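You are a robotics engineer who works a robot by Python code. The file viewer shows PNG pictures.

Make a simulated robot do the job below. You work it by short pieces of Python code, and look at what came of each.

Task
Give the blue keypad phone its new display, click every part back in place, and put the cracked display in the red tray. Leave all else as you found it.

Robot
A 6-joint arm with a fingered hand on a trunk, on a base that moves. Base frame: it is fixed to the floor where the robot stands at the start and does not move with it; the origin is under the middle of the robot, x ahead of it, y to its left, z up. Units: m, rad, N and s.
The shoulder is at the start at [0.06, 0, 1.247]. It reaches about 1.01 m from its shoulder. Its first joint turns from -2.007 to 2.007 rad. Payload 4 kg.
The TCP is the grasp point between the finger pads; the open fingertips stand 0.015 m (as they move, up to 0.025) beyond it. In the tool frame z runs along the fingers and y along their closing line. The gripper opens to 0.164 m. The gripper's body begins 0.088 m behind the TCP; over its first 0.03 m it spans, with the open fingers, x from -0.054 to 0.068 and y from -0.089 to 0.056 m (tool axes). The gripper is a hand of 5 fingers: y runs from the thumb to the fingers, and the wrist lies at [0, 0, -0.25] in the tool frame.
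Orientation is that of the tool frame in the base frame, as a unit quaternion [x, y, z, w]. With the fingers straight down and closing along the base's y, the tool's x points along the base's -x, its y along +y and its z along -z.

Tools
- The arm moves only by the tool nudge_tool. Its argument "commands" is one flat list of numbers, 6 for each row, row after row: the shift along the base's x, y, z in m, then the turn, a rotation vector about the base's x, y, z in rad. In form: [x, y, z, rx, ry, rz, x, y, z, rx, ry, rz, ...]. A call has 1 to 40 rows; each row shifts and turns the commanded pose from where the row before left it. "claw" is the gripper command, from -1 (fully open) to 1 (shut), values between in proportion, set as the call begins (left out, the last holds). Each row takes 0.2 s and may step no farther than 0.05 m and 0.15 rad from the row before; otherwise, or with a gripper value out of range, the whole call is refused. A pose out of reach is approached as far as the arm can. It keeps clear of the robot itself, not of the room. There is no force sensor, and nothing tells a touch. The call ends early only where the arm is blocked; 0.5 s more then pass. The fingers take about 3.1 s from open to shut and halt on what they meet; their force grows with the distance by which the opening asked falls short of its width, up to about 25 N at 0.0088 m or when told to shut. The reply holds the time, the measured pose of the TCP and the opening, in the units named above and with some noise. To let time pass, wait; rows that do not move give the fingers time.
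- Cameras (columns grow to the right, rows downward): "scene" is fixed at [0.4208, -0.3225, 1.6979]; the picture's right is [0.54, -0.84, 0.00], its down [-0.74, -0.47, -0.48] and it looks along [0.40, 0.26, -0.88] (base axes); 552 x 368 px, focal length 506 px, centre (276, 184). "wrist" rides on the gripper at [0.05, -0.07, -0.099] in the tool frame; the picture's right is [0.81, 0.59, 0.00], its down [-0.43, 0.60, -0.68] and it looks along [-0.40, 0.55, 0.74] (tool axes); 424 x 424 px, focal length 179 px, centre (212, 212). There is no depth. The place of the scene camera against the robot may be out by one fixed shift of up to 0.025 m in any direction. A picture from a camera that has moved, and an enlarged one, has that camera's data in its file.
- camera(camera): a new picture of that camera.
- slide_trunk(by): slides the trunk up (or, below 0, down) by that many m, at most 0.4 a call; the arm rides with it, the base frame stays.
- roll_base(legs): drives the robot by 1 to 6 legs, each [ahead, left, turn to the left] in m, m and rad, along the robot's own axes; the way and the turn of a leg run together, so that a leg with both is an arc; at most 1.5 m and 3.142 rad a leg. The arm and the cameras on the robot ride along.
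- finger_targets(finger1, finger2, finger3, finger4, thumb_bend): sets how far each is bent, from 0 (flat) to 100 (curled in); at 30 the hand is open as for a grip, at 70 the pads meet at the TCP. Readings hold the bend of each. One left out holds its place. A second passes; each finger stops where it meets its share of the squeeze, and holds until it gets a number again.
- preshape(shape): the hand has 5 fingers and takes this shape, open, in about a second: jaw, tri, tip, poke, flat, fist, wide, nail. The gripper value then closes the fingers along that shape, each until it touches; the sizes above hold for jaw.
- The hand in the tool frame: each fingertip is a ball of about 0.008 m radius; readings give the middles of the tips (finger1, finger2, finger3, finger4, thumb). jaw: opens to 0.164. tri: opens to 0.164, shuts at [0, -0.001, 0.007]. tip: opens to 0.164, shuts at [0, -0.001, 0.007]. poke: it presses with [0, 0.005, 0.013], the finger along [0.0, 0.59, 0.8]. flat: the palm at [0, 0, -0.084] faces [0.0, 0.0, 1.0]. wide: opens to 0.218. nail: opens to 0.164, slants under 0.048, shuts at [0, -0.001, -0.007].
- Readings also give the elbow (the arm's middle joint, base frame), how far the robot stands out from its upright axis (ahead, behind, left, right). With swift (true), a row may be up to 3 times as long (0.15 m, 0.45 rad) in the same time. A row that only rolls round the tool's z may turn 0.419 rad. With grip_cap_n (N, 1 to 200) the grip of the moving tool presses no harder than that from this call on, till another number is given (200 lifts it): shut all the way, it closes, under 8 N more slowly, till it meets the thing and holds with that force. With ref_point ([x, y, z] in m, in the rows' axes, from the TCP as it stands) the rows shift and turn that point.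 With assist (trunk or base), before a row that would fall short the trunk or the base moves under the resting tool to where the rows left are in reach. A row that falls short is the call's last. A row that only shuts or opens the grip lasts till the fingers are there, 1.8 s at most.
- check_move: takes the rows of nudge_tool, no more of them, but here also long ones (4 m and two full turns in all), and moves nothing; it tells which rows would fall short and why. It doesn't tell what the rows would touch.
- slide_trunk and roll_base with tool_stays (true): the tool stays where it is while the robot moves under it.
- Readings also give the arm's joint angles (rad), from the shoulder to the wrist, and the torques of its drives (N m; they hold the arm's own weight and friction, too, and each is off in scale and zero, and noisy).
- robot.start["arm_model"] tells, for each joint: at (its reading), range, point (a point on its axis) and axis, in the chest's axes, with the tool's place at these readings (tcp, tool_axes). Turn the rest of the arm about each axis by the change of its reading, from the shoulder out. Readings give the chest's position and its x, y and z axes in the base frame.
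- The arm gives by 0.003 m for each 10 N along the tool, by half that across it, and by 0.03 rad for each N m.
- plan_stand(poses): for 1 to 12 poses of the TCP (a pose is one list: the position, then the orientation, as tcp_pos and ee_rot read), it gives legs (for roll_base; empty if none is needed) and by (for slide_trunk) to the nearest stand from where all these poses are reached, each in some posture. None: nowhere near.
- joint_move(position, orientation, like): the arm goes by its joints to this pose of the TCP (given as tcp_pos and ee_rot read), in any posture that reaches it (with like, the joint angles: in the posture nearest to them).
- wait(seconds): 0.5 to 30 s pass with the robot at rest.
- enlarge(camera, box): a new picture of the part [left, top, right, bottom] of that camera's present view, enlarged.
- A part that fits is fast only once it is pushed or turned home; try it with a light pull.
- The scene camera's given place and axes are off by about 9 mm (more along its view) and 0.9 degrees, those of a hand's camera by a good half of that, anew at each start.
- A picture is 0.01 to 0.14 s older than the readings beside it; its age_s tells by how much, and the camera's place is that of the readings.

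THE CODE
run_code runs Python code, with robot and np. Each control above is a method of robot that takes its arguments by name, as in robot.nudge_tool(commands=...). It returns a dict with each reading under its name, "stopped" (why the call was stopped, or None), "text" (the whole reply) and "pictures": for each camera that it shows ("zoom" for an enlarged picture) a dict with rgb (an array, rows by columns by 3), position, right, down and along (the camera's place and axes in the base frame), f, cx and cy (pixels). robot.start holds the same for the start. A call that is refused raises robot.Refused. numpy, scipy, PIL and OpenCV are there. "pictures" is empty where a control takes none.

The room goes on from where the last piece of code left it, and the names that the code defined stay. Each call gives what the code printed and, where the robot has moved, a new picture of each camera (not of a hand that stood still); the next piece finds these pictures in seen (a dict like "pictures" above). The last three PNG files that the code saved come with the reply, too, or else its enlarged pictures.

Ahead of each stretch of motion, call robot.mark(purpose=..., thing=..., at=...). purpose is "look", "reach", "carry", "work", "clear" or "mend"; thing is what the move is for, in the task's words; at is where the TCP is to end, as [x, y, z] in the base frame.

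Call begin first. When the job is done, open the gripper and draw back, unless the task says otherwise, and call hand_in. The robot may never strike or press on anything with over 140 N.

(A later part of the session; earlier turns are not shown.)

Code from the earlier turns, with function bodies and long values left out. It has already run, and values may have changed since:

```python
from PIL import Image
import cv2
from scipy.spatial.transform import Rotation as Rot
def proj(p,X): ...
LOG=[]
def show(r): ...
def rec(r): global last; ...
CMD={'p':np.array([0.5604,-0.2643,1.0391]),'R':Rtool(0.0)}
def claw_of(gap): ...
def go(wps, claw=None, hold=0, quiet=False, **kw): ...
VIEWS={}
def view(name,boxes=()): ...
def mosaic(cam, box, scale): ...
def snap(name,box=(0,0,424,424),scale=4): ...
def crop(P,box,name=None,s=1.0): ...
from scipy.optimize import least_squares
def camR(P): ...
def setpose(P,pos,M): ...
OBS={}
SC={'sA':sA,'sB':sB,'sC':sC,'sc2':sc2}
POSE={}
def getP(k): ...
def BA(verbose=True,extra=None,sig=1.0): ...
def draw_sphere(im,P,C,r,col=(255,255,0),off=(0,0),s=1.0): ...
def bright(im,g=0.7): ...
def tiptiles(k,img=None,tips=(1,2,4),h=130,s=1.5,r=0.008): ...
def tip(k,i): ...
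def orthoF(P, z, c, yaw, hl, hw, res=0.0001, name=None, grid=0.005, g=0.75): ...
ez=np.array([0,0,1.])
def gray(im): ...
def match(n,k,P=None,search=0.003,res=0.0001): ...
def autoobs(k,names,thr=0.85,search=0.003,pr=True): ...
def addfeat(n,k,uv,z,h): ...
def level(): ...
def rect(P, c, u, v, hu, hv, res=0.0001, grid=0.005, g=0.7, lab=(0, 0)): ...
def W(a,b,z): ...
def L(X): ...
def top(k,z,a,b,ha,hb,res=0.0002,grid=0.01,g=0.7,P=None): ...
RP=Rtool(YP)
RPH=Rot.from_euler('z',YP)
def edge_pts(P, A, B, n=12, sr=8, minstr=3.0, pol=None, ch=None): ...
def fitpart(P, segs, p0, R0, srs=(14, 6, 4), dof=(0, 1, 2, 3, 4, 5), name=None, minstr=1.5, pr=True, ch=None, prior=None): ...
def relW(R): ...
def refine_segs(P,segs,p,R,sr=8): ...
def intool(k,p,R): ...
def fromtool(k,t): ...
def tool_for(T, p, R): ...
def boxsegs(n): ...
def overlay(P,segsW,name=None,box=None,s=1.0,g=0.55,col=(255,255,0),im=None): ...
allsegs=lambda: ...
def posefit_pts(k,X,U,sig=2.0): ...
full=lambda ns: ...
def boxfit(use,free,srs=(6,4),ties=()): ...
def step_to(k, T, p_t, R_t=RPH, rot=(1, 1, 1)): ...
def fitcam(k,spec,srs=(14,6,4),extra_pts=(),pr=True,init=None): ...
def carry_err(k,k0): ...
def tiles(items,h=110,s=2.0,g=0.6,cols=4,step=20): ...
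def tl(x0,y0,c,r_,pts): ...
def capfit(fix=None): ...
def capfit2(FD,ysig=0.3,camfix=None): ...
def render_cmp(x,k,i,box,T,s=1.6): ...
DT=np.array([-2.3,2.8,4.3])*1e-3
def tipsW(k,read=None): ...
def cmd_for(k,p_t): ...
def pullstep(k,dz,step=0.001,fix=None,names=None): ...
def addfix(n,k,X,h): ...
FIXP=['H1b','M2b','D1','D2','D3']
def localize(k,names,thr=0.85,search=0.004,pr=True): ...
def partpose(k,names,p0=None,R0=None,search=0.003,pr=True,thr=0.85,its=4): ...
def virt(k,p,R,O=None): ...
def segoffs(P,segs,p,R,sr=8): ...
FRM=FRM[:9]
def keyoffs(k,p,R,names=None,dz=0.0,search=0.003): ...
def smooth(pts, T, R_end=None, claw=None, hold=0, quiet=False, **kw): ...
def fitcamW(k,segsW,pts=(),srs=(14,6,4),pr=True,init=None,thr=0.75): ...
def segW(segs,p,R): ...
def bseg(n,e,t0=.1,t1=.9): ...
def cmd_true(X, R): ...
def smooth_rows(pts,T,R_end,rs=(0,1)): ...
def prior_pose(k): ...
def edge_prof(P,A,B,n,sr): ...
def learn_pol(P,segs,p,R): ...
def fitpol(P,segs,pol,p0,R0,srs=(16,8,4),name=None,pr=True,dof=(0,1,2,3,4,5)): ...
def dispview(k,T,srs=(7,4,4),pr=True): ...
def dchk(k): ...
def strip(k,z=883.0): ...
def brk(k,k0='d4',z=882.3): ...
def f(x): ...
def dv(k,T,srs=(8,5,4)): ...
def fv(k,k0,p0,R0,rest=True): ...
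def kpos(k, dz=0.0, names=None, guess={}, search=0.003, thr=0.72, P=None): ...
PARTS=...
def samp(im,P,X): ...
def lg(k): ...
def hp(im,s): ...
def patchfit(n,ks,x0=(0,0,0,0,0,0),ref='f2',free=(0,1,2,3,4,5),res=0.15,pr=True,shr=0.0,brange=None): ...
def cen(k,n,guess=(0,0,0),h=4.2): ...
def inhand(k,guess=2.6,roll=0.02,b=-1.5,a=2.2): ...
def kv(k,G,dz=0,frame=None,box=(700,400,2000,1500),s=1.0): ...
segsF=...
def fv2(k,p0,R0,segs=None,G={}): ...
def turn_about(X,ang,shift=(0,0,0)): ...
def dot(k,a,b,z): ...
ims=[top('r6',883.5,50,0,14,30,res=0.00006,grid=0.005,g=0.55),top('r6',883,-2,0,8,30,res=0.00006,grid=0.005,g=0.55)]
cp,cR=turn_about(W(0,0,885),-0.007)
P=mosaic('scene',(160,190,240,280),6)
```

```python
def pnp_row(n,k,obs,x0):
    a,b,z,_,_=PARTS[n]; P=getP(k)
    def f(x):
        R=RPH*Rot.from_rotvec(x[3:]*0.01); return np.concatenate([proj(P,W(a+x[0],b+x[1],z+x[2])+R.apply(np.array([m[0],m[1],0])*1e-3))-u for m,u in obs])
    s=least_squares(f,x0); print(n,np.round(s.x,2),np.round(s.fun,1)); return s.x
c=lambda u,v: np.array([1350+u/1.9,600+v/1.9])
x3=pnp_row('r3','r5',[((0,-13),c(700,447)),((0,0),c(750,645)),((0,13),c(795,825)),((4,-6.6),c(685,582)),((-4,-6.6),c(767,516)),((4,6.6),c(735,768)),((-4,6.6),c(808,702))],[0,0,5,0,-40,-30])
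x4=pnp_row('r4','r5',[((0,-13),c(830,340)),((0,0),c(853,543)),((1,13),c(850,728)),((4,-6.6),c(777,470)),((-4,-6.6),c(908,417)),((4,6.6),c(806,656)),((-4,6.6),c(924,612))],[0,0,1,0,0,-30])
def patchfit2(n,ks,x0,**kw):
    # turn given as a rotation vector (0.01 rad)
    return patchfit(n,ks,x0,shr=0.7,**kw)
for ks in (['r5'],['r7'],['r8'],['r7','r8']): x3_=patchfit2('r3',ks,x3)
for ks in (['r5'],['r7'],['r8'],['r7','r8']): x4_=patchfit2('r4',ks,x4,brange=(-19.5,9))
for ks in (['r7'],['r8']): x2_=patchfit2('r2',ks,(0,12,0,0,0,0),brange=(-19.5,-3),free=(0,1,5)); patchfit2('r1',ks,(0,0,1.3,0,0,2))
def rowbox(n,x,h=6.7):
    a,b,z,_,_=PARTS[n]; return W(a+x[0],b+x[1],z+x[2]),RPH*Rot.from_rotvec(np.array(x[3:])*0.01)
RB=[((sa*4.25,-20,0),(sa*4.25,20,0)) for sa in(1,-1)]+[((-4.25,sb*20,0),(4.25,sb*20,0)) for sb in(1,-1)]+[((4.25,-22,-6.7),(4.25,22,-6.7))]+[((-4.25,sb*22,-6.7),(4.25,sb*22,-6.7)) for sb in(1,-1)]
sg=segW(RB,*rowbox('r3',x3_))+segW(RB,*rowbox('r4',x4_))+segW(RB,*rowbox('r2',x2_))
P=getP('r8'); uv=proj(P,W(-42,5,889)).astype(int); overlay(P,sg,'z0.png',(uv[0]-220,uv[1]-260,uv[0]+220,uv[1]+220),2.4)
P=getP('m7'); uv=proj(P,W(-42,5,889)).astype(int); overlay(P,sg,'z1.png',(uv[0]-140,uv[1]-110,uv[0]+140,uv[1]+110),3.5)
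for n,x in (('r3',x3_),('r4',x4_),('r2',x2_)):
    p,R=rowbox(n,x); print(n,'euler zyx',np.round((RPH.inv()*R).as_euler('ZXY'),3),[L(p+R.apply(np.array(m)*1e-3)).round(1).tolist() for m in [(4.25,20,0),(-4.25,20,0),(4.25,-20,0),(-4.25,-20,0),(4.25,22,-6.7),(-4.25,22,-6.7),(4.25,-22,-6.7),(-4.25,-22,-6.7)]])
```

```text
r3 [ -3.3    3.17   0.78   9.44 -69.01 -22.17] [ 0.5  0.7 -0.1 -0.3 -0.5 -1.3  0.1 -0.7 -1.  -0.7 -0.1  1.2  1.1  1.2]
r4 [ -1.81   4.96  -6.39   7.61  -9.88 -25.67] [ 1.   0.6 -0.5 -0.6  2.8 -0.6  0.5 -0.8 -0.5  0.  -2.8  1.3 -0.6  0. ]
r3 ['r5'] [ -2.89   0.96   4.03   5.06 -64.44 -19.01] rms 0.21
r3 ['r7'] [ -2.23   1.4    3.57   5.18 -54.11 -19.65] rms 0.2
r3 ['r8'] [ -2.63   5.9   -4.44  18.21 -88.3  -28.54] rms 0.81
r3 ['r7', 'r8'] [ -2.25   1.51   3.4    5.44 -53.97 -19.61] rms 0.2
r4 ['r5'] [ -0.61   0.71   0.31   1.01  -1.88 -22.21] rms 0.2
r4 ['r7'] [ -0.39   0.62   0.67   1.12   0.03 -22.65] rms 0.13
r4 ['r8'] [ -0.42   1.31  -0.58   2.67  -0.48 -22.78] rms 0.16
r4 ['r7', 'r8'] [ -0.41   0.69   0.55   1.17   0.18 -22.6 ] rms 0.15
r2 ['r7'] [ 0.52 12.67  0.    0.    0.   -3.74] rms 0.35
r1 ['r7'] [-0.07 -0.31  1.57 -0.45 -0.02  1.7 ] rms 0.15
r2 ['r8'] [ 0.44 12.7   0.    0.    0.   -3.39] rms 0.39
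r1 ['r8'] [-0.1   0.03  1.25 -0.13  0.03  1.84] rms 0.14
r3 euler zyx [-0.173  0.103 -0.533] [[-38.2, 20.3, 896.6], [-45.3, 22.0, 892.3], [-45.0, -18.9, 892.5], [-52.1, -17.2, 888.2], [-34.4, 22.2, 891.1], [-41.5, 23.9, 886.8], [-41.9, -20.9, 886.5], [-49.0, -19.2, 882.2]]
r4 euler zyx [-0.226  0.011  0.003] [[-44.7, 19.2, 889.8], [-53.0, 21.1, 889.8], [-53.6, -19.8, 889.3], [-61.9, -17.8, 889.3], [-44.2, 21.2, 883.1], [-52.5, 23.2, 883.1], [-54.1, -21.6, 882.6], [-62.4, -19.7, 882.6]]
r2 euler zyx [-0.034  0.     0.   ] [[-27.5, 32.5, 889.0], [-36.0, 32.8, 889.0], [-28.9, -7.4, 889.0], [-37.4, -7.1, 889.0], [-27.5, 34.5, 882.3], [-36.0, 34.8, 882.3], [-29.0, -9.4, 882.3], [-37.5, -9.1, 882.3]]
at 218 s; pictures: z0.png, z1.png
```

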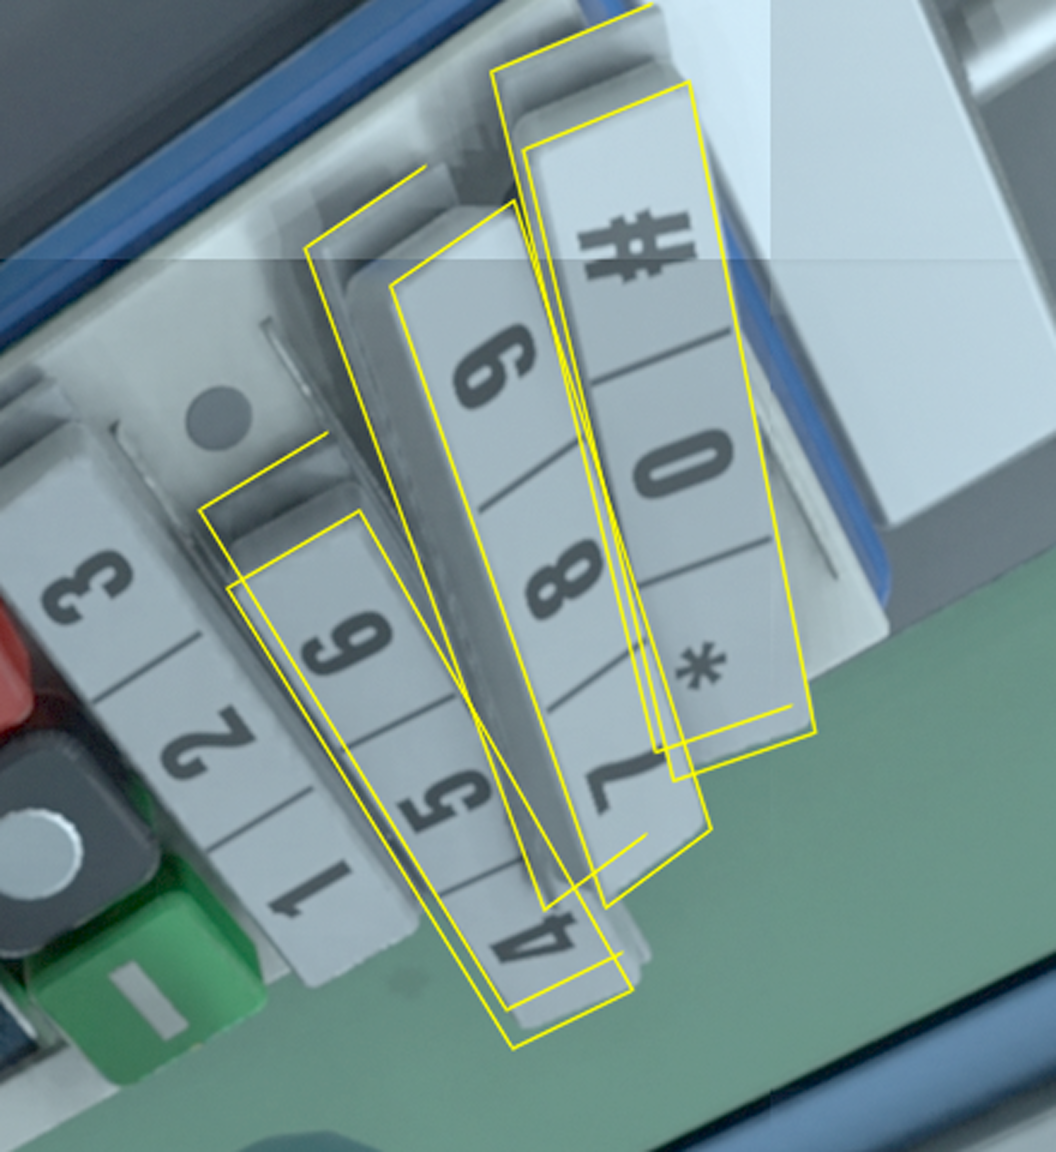

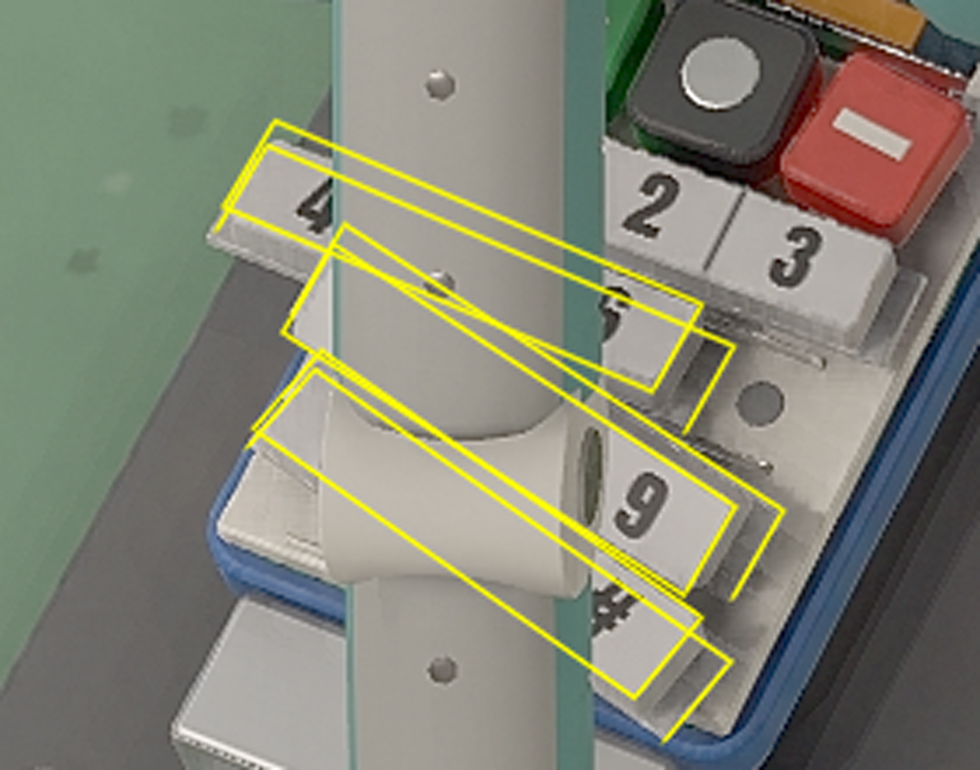

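```python
def pinch_pose(Xl,Xr,zt=0.007):
    # tool pose (map TCP) that puts finger3 on Xl and the thumb on Xr
    d=Xl-Xr; Ld=np.linalg.norm(d); d=d/Ld; r_=Ld/1.902
    tl=np.array([-0.588*r_,0.809*r_,zt]); tr=np.array([0,-r_,zt]); u=(tl-tr)/np.linalg.norm(tl-tr)
    z=-ez+d*(d@ez); z/=np.linalg.norm(z)
    Mt=np.stack([u,np.cross([0,0,1],u),[0,0,1]],1); Mw=np.stack([d,np.cross(z,d),z],1)
    R=Rot.from_matrix(Mw@Mt.T); return Xr-R.apply(tr+DT),R
def loc(p,R,m): return p+R.apply(np.array(m,float)*1e-3)
R3=rowbox('r3',x3_)
Xl,Xr=loc(*R3,(1.0,27.9,2.0)),loc(*R3,(2.8,-27.9,1.5)); print(L(Xl),L(Xr))
pg,Rg=pinch_pose(Xl,Xr); print(L(pg),np.round(RPH.inv().apply((Rg*RP.inv()).as_rotvec()),3))
off=RPH.apply(np.array([-1.0,1.2,-0.3])*1e-3)
robot.mark(purpose='mend',thing='key row 7 8 9',at=[float(x) for x in pg])
r=smooth([pg-off+np.array([0,0,0.013])],1.6,R_end=Rg,claw=claw_of(0.052),quiet=True)
r=rec(robot.finger_targets(finger2=25)); show(r)
def rv(k,n,x,pr=True,**kw):
    snap(k,(0,0,400,300),6)
    localize(k,FIXP+['H1','H2','M2','M1'],thr=0.8,pr=False); print(k,'t',LOG[-1]['clock'],'tcp',L(POSE[k][0]),np.round(RPH.inv().apply(POSE[k][0]-CMD['p'])*1e3,2),list(OBS[k]),LOG[-1]['joint torques'])
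    if callable(x): x=x(k)
    x=patchfit(n,[k]+kw.pop('more',[]),x,shr=0.7,**kw); p,R=rowbox(n,x)
    print(' euler',np.round((RPH.inv()*R).as_euler('ZXY'),3),'tips in row',np.round(R.inv().apply([W(*t)-p for t in tipsW(k)])*1e3,1)[[2,4]].tolist(),LOG[-1]['bend'])
    P=getP(k); uv=proj(P,p).astype(int); overlay(P,segW(RB,p,R),'z0.png',(max(uv[0]-400,0),max(uv[1]-400,0),uv[0]+400,uv[1]+400),1.3)
    return x
x3b=rv('r9','r3',x3_,more=['r7'])
```

```text
[-40.56  28.65 897.49] [-48.35 -26.39 892.23]
[-55.37  -1.79 905.79] [ 0.092 -0.021  0.174]
t 221.5 tcp [0.6261, -0.0133, 0.9191] rot [-0.177, 0.983, 0.046, 0.006] gap 0.0985 stopped None
 tips [[0.1118, -0.0356, -0.0112], [0.0454, 0.0647, 0.007], [-0.0211, 0.0263, 0.0061], [-0.1125, -0.036, -0.0106], [0.0003, -0.0346, 0.0062]] bend [0.0, 36.0, 58.0, 0.0, 57.0]
 q [0.093, 0.55, 0.0, 2.197, 0.229, 0.417, -2.231] tau [0.37, -17.91, -0.88, -4.82, -0.05, 0.07, 0.11] chest [0.1597, 0.0008, 1.2457] base [0.1594, 0.001, 0.001]
r9 t 221.5 tcp [-54.71  -3.41 918.55] [-0.35 -0.42 -0.54] ['H1b', 'M2b', 'D2', 'H1', 'H2', 'M1'] [0.37, -17.91, -0.88, -4.82, -0.05, 0.07, 0.11]
r3 ['r9', 'r7'] [ -2.24   1.49   3.36   5.17 -54.18 -19.52] rms 0.28
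 euler [-0.173  0.1   -0.535] tips in row [[11.2, 31.4, 11.9], [11.8, -33.1, 12.1]] [0.0, 36.0, 58.0, 0.0, 57.0]
at 221 s; pictures: scene, wrist, z0.png
```

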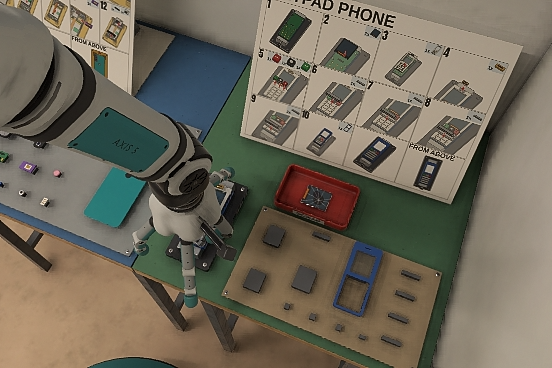

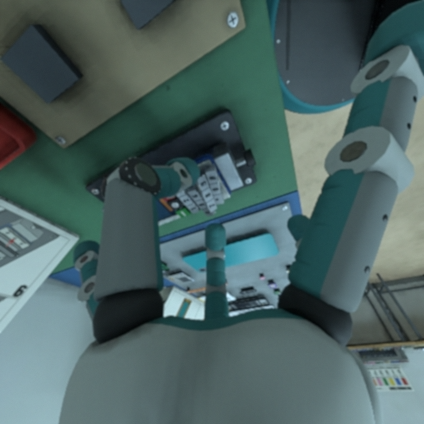

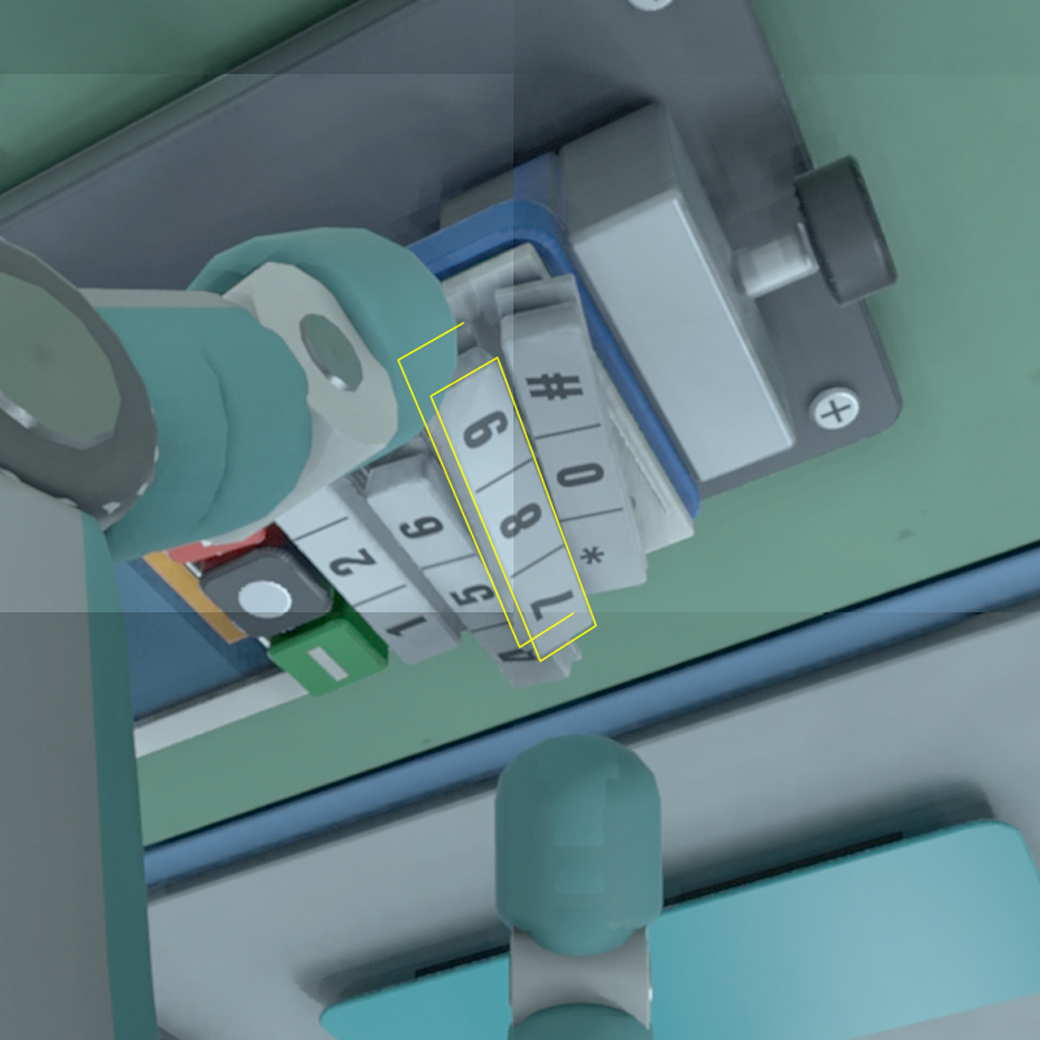

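```python
r=go([(cmd_for('r9',pg)+np.array([0,0,0.0003]),None,0.003)],quiet=True)
x3b=rv('r10','r3',x3b,more=['r7'],brange=(-12,19.5))
print(tipsW('r10'))
```

```text
r10 t 223.0 tcp [-55.62  -1.33 906.62] [-0.6   0.05 -0.01] ['H1b', 'M2b', 'D2', 'H1', 'H2', 'M1'] [0.69, -18.22, -0.62, -4.59, -0.09, 0.14, 0.14]
r3 ['r10', 'r7'] [ -2.23   1.57   3.31   4.67 -54.72 -19.3 ] rms 0.29
 euler [-0.172  0.096 -0.541] tips in row [[4.1, 32.0, 2.3], [4.5, -32.6, 2.2]] [0.0, 26.0, 58.0, 0.0, 57.0]
[[-157.89  -52.84  907.64]
 [-122.26   68.41  904.26]
 [ -37.47   32.17  899.47]
 [  63.11  -14.88  913.04]
 [ -48.04  -31.22  893.4 ]]
at 223 s; pictures: scene, wrist, z0.png
```

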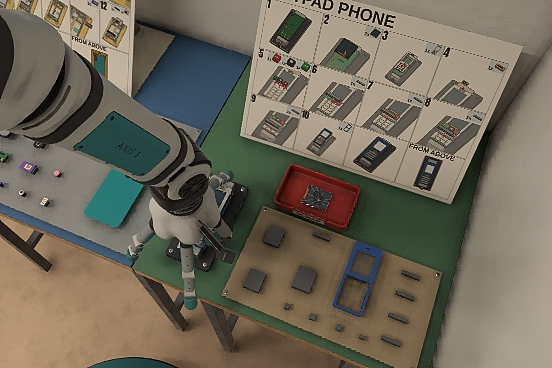

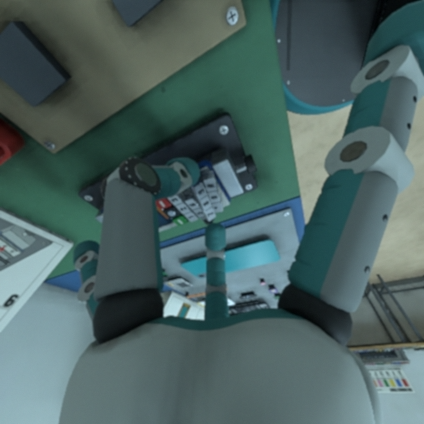

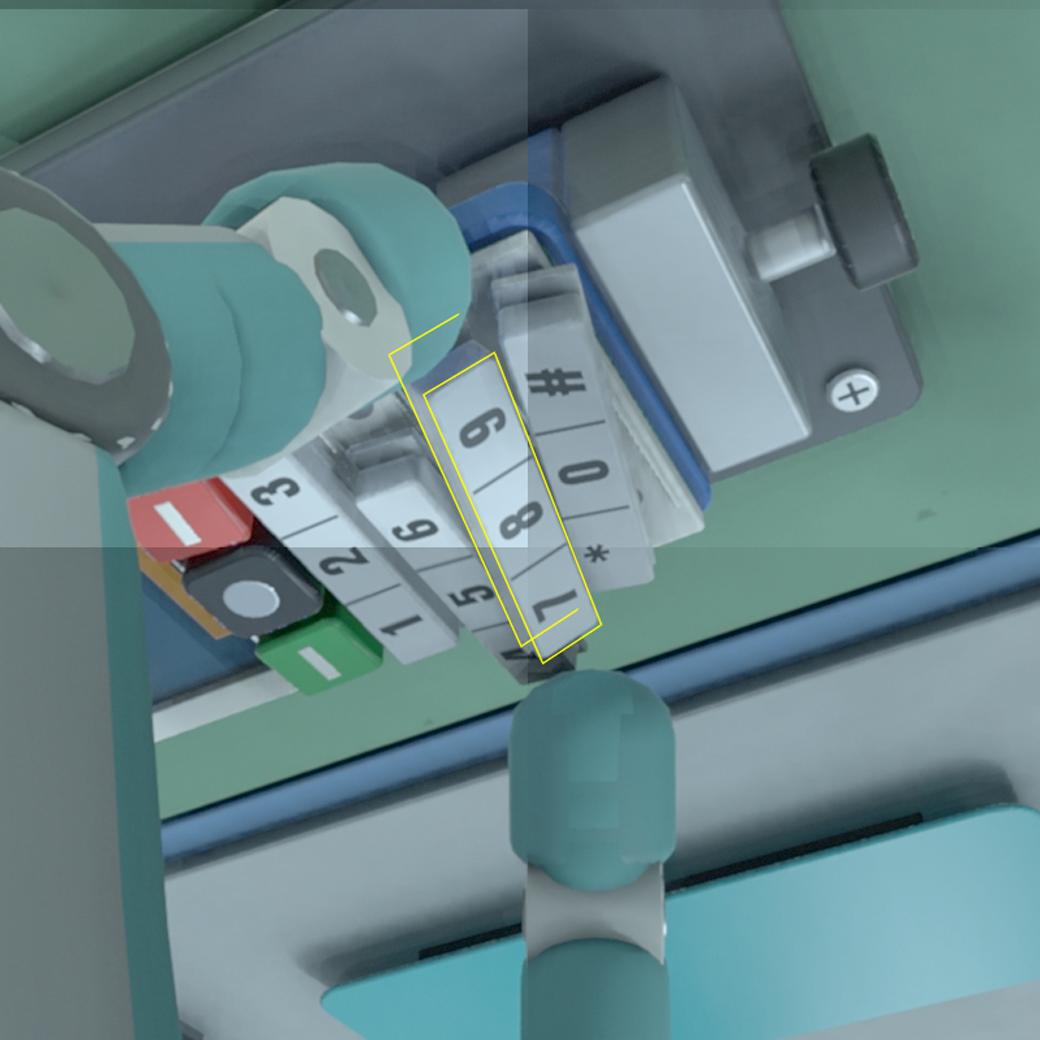

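```python
r=go([(CMD['p']+RPH.apply(np.array([-0.6,0.2,-0.7])*1e-3),None,0.001)],quiet=True,grip_cap_n=6)
r=rec(robot.finger_targets(finger3=66,thumb_bend=66)); show(r)
x3b=rv('r11','r3',x3b,brange=(-10,19.5))
print(tipsW('r11'))
```

```text
t 224.9 tcp [0.6233, -0.0114, 0.9063] rot [-0.177, 0.983, 0.046, 0.006] gap 0.0993 stopped None
 tips [[0.1118, -0.0356, -0.0112], [0.0561, 0.0769, 0.0037], [-0.0177, 0.025, 0.0086], [-0.1125, -0.036, -0.0106], [0.0001, -0.0273, 0.0102]] bend [0.0, 26.0, 58.0, 0.0, 63.0]
 q [0.087, 0.581, 0.0, 2.197, 0.246, 0.387, -2.246] tau [0.2, -17.19, -0.63, -4.49, 0.04, 0.07, 0.08] chest [0.1596, 0.0007, 1.2457] base [0.1594, 0.001, 0.001]
r11 t 224.9 tcp [-56.63  -1.15 906.19] [-1.01  0.03  0.26] ['H1b', 'M2b', 'D2', 'H1', 'H2', 'M1'] [0.2, -17.19, -0.63, -4.49, 0.04, 0.07, 0.08]
r3 ['r11'] [ -1.75   4.7    3.36   9.59 -65.45 -24.11] rms 0.36
 euler [-0.195  0.165 -0.642] tips in row [[-1.8, 26.4, 0.9], [1.3, -28.8, 1.5]] [0.0, 26.0, 58.0, 0.0, 63.0]
[[-158.91  -52.64  907.18]
 [-123.26   68.6   903.82]
 [ -41.57   30.72  896.35]
 [  62.1   -14.73  912.63]
 [ -50.07  -23.48  889.64]]
at 225 s; pictures: scene, wrist, z0.png
```

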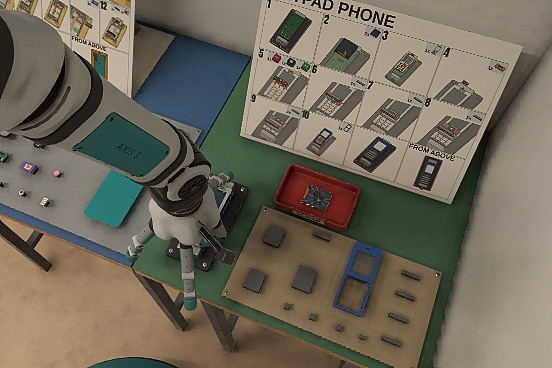

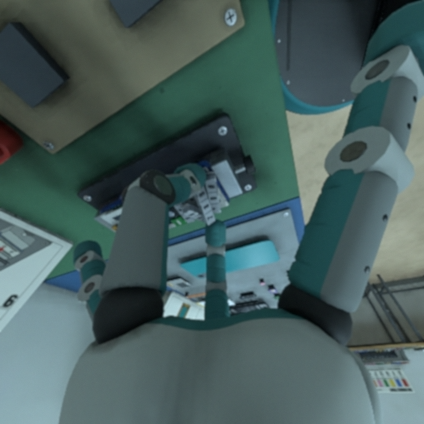

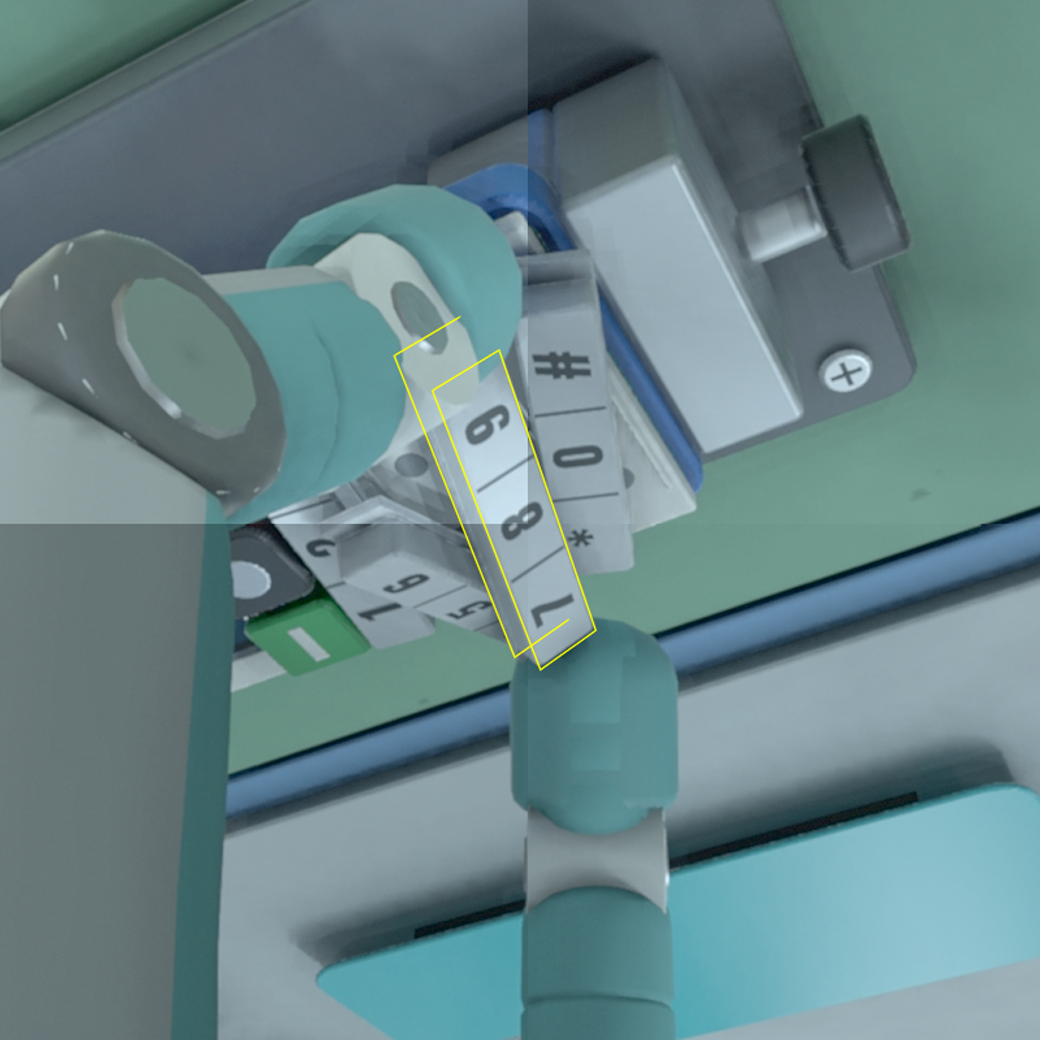

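```python
crop(VIEWS['r11'],(950,900,1550,1550),'z0.png',1.9)
P=mosaic('scene',(155,200,235,275),6); SC['m8']=P
Image.fromarray(cv2.resize(bright(P['rgb'],0.7),None,fx=2.4,fy=2.4,interpolation=cv2.INTER_CUBIC)).save('z1.png')
```

```text
at 225 s; pictures: z0.png, z1.png
```

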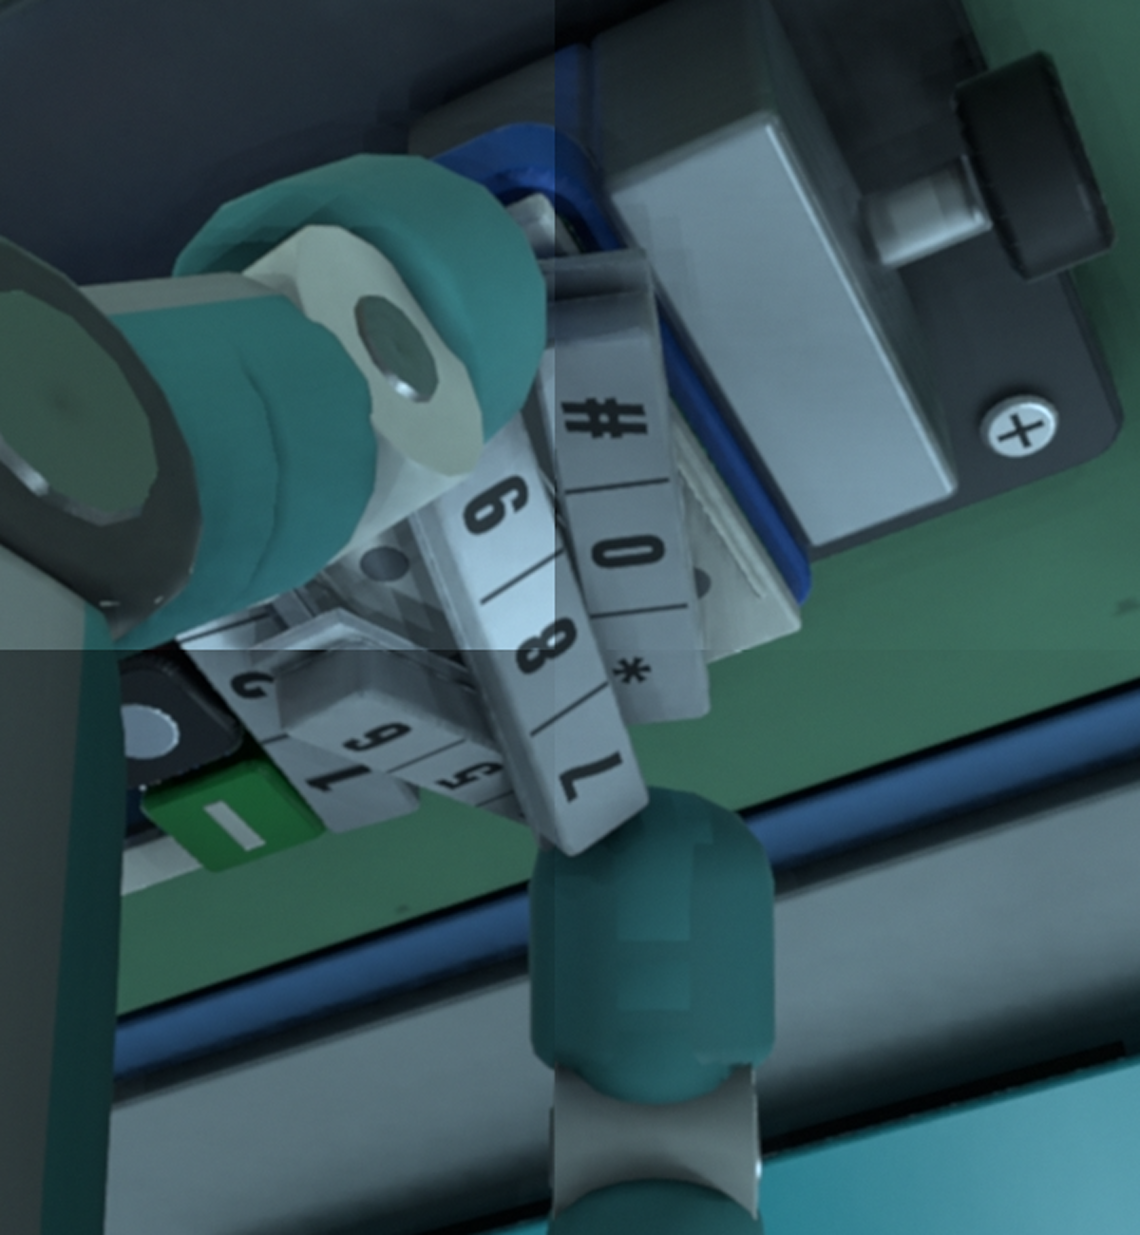

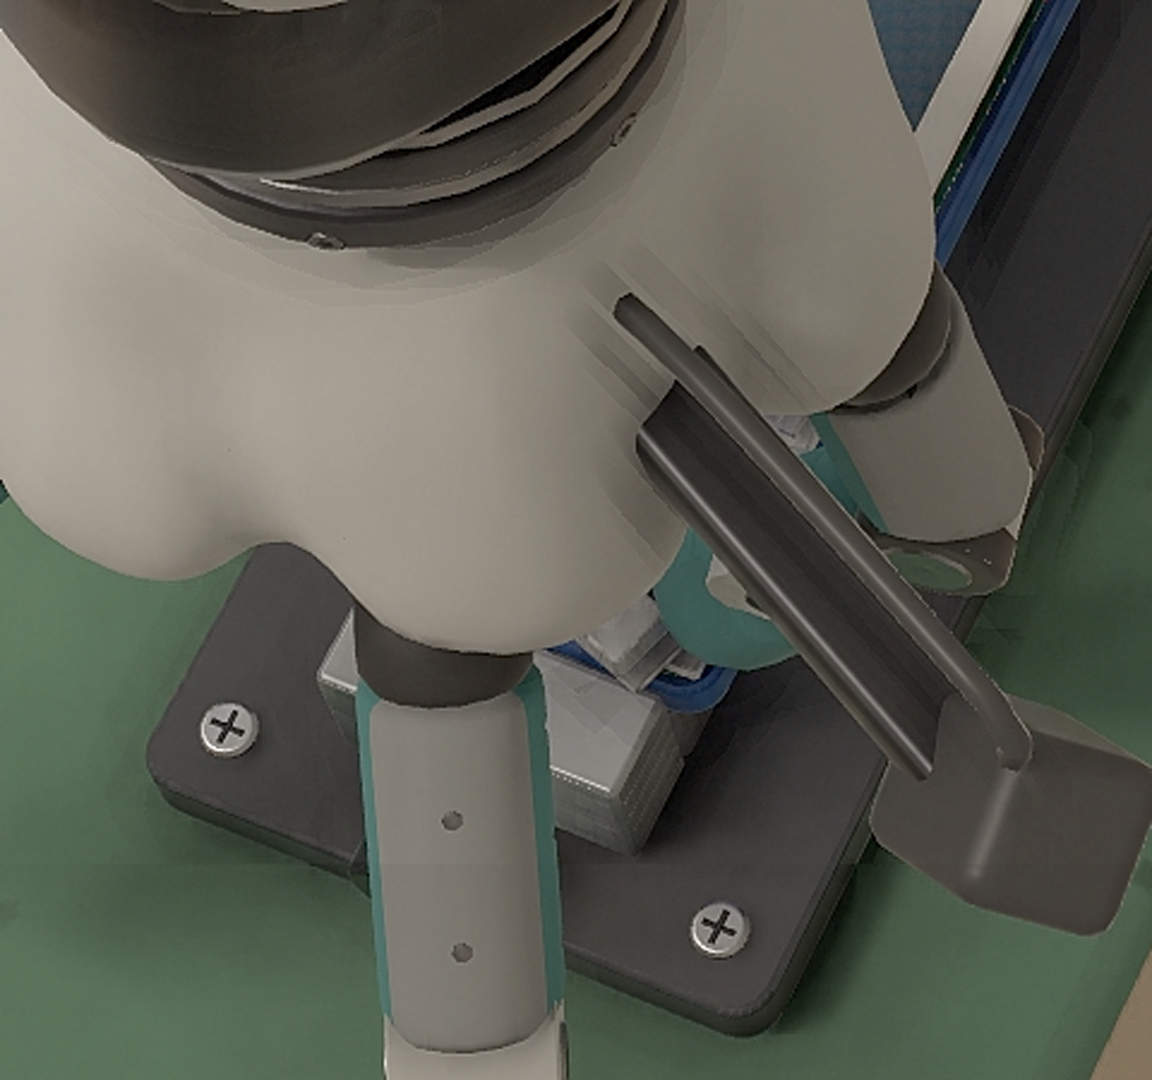

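```python
c=lambda u,v: np.array([950+u/1.9,900+v/1.9])
for x0 in ([0,14,4,-40,0,0],[2,14,3,-30,20,10]):
    x2=pnp_row('r2','r11',[((0,-13),c(377,737)),((0,0),c(470,775)),((4,-6.6),c(388,773)),((-4,-6.6),c(463,740)),((4,6.6),c(478,805)),((4,-19.8),c(281,733)),((-4,-19.8),c(362,697))],x0)
x2=patchfit('r2','r11',x2,shr=0.7,brange=(-19.3,3))
p,R=rowbox('r2',x2); print(np.round((RPH.inv()*R).as_euler('ZXY'),3),[L(loc(p,R,m)).round(1).tolist() for m in [(4.25,20,0),(-4.25,20,0),(4.25,-20,0),(-4.25,-20,0),(4.25,22,-6.7),(-4.25,22,-6.7),(4.25,-22,-6.7),(-4.25,-22,-6.7),(0,0,-3.3)]])
x4b=patchfit('r4','r11',(-1,0.7,0.6,1,0,-28),shr=0.7)
P=getP('r11'); overlay(P,segW(RB,p,R)+segW(RB,*rowbox('r3',x3b)),'z0.png',(1000,1050,1400,1450),2.5)
```

```text
r2 [  3.56  20.37  -1.65 -34.76   3.72  13.58] [-0.4  0.   0.5 -0.4 -0.9 -0.5  0.1 -0.2  0.1  0.7  0.6  0.1 -0.   0.3]
r2 [  3.56  20.37  -1.65 -34.76   3.72  13.58] [-0.4  0.   0.5 -0.4 -0.9 -0.5  0.1 -0.2  0.1  0.7  0.6  0.1 -0.   0.3]
r2 ['r11'] [  1.27  16.49   2.17 -36.26   1.33  11.17] rms 0.44
[ 0.119 -0.361  0.035] [[-29.6, 35.5, 884.0], [-38.1, 34.6, 884.2], [-25.2, -1.6, 898.1], [-33.6, -2.5, 898.4], [-29.8, 35.0, 877.0], [-38.2, 34.1, 877.3], [-24.9, -5.9, 892.5], [-33.4, -6.8, 892.8], [-31.6, 15.3, 888.1]]
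r4 ['r11'] [ -0.33   1.38   0.3    0.51   0.27 -32.24] rms 0.42
at 225 s; pictures: z0.png
```

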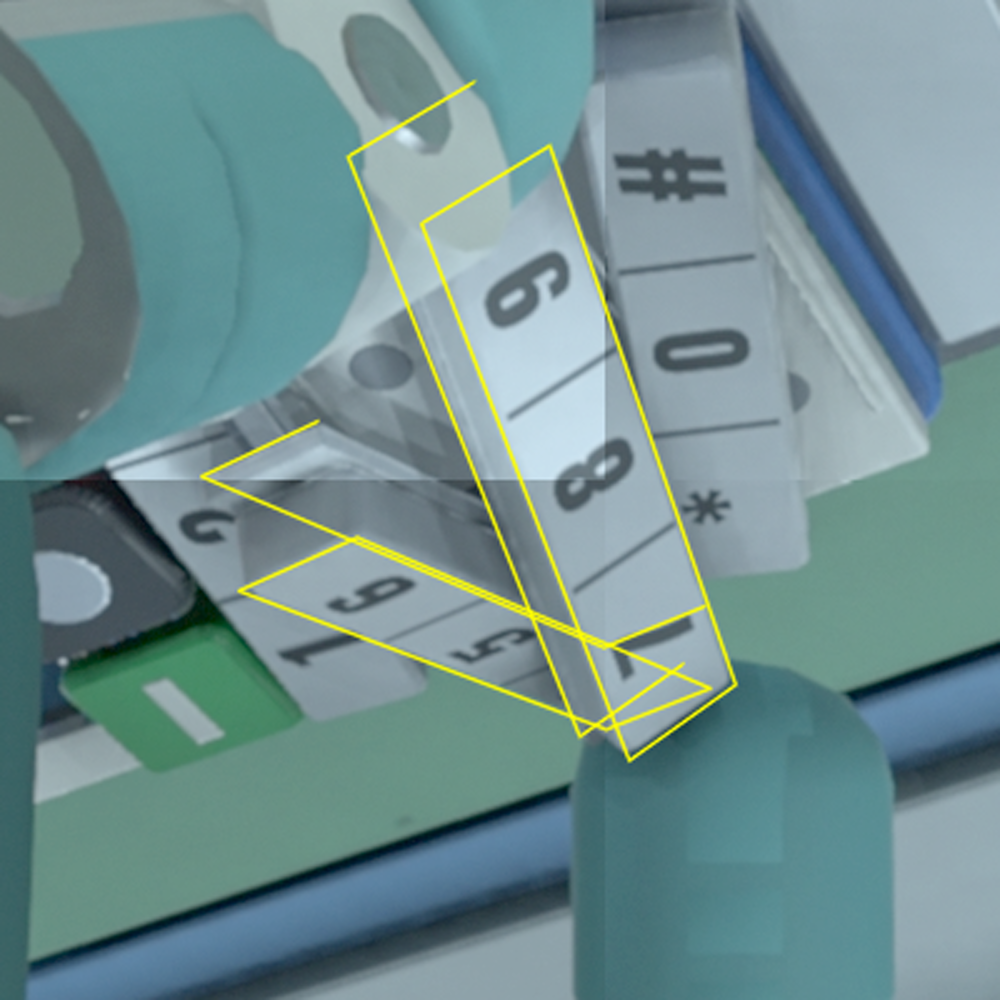

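```python
P=getP('r11'); print([np.round(proj(P,W(*t))) for t in tipsW('r11')[[2,4]]])
T3=intool('r11',*rowbox('r3',x3b))
def xof(n,p,R):
    a,b,z,_,_=PARTS[n]; return np.r_[L(p)-np.array([a,b,z]),(RPH.inv()*R).as_rotvec()*100]
r=go([(CMD['p']+RPH.apply(np.array([2.6,0,2.0])*1e-3),None,0.0009)],quiet=True)
x3b=rv('r12','r3',lambda k:xof('r3',*fromtool(k,T3)),brange=(-10,19.5))
crop(VIEWS['r12'],(950,900,1550,1550),'z0.png',1.6)
```

```text
[array([1296., 1364.]), array([1171., 1074.])]
r12 t 226.3 tcp [-53.99  -0.89 907.06] [-0.98  0.29 -0.87] ['H1b', 'M2b', 'D2', 'H1', 'H2', 'M1'] [0.71, -18.94, -0.33, -4.38, 0.0, 0.03, 0.09]
r3 ['r12'] [   9.57   24.28  -21.55   38.22 -110.3   -38.93] rms 1.21
 euler [-0.129  0.503 -1.096] tips in row [[15.8, 22.3, 15.2], [33.8, -25.6, 28.0]] [0.0, 26.0, 57.0, 0.0, 65.0]
at 226 s; pictures: scene, wrist, z0.png
```

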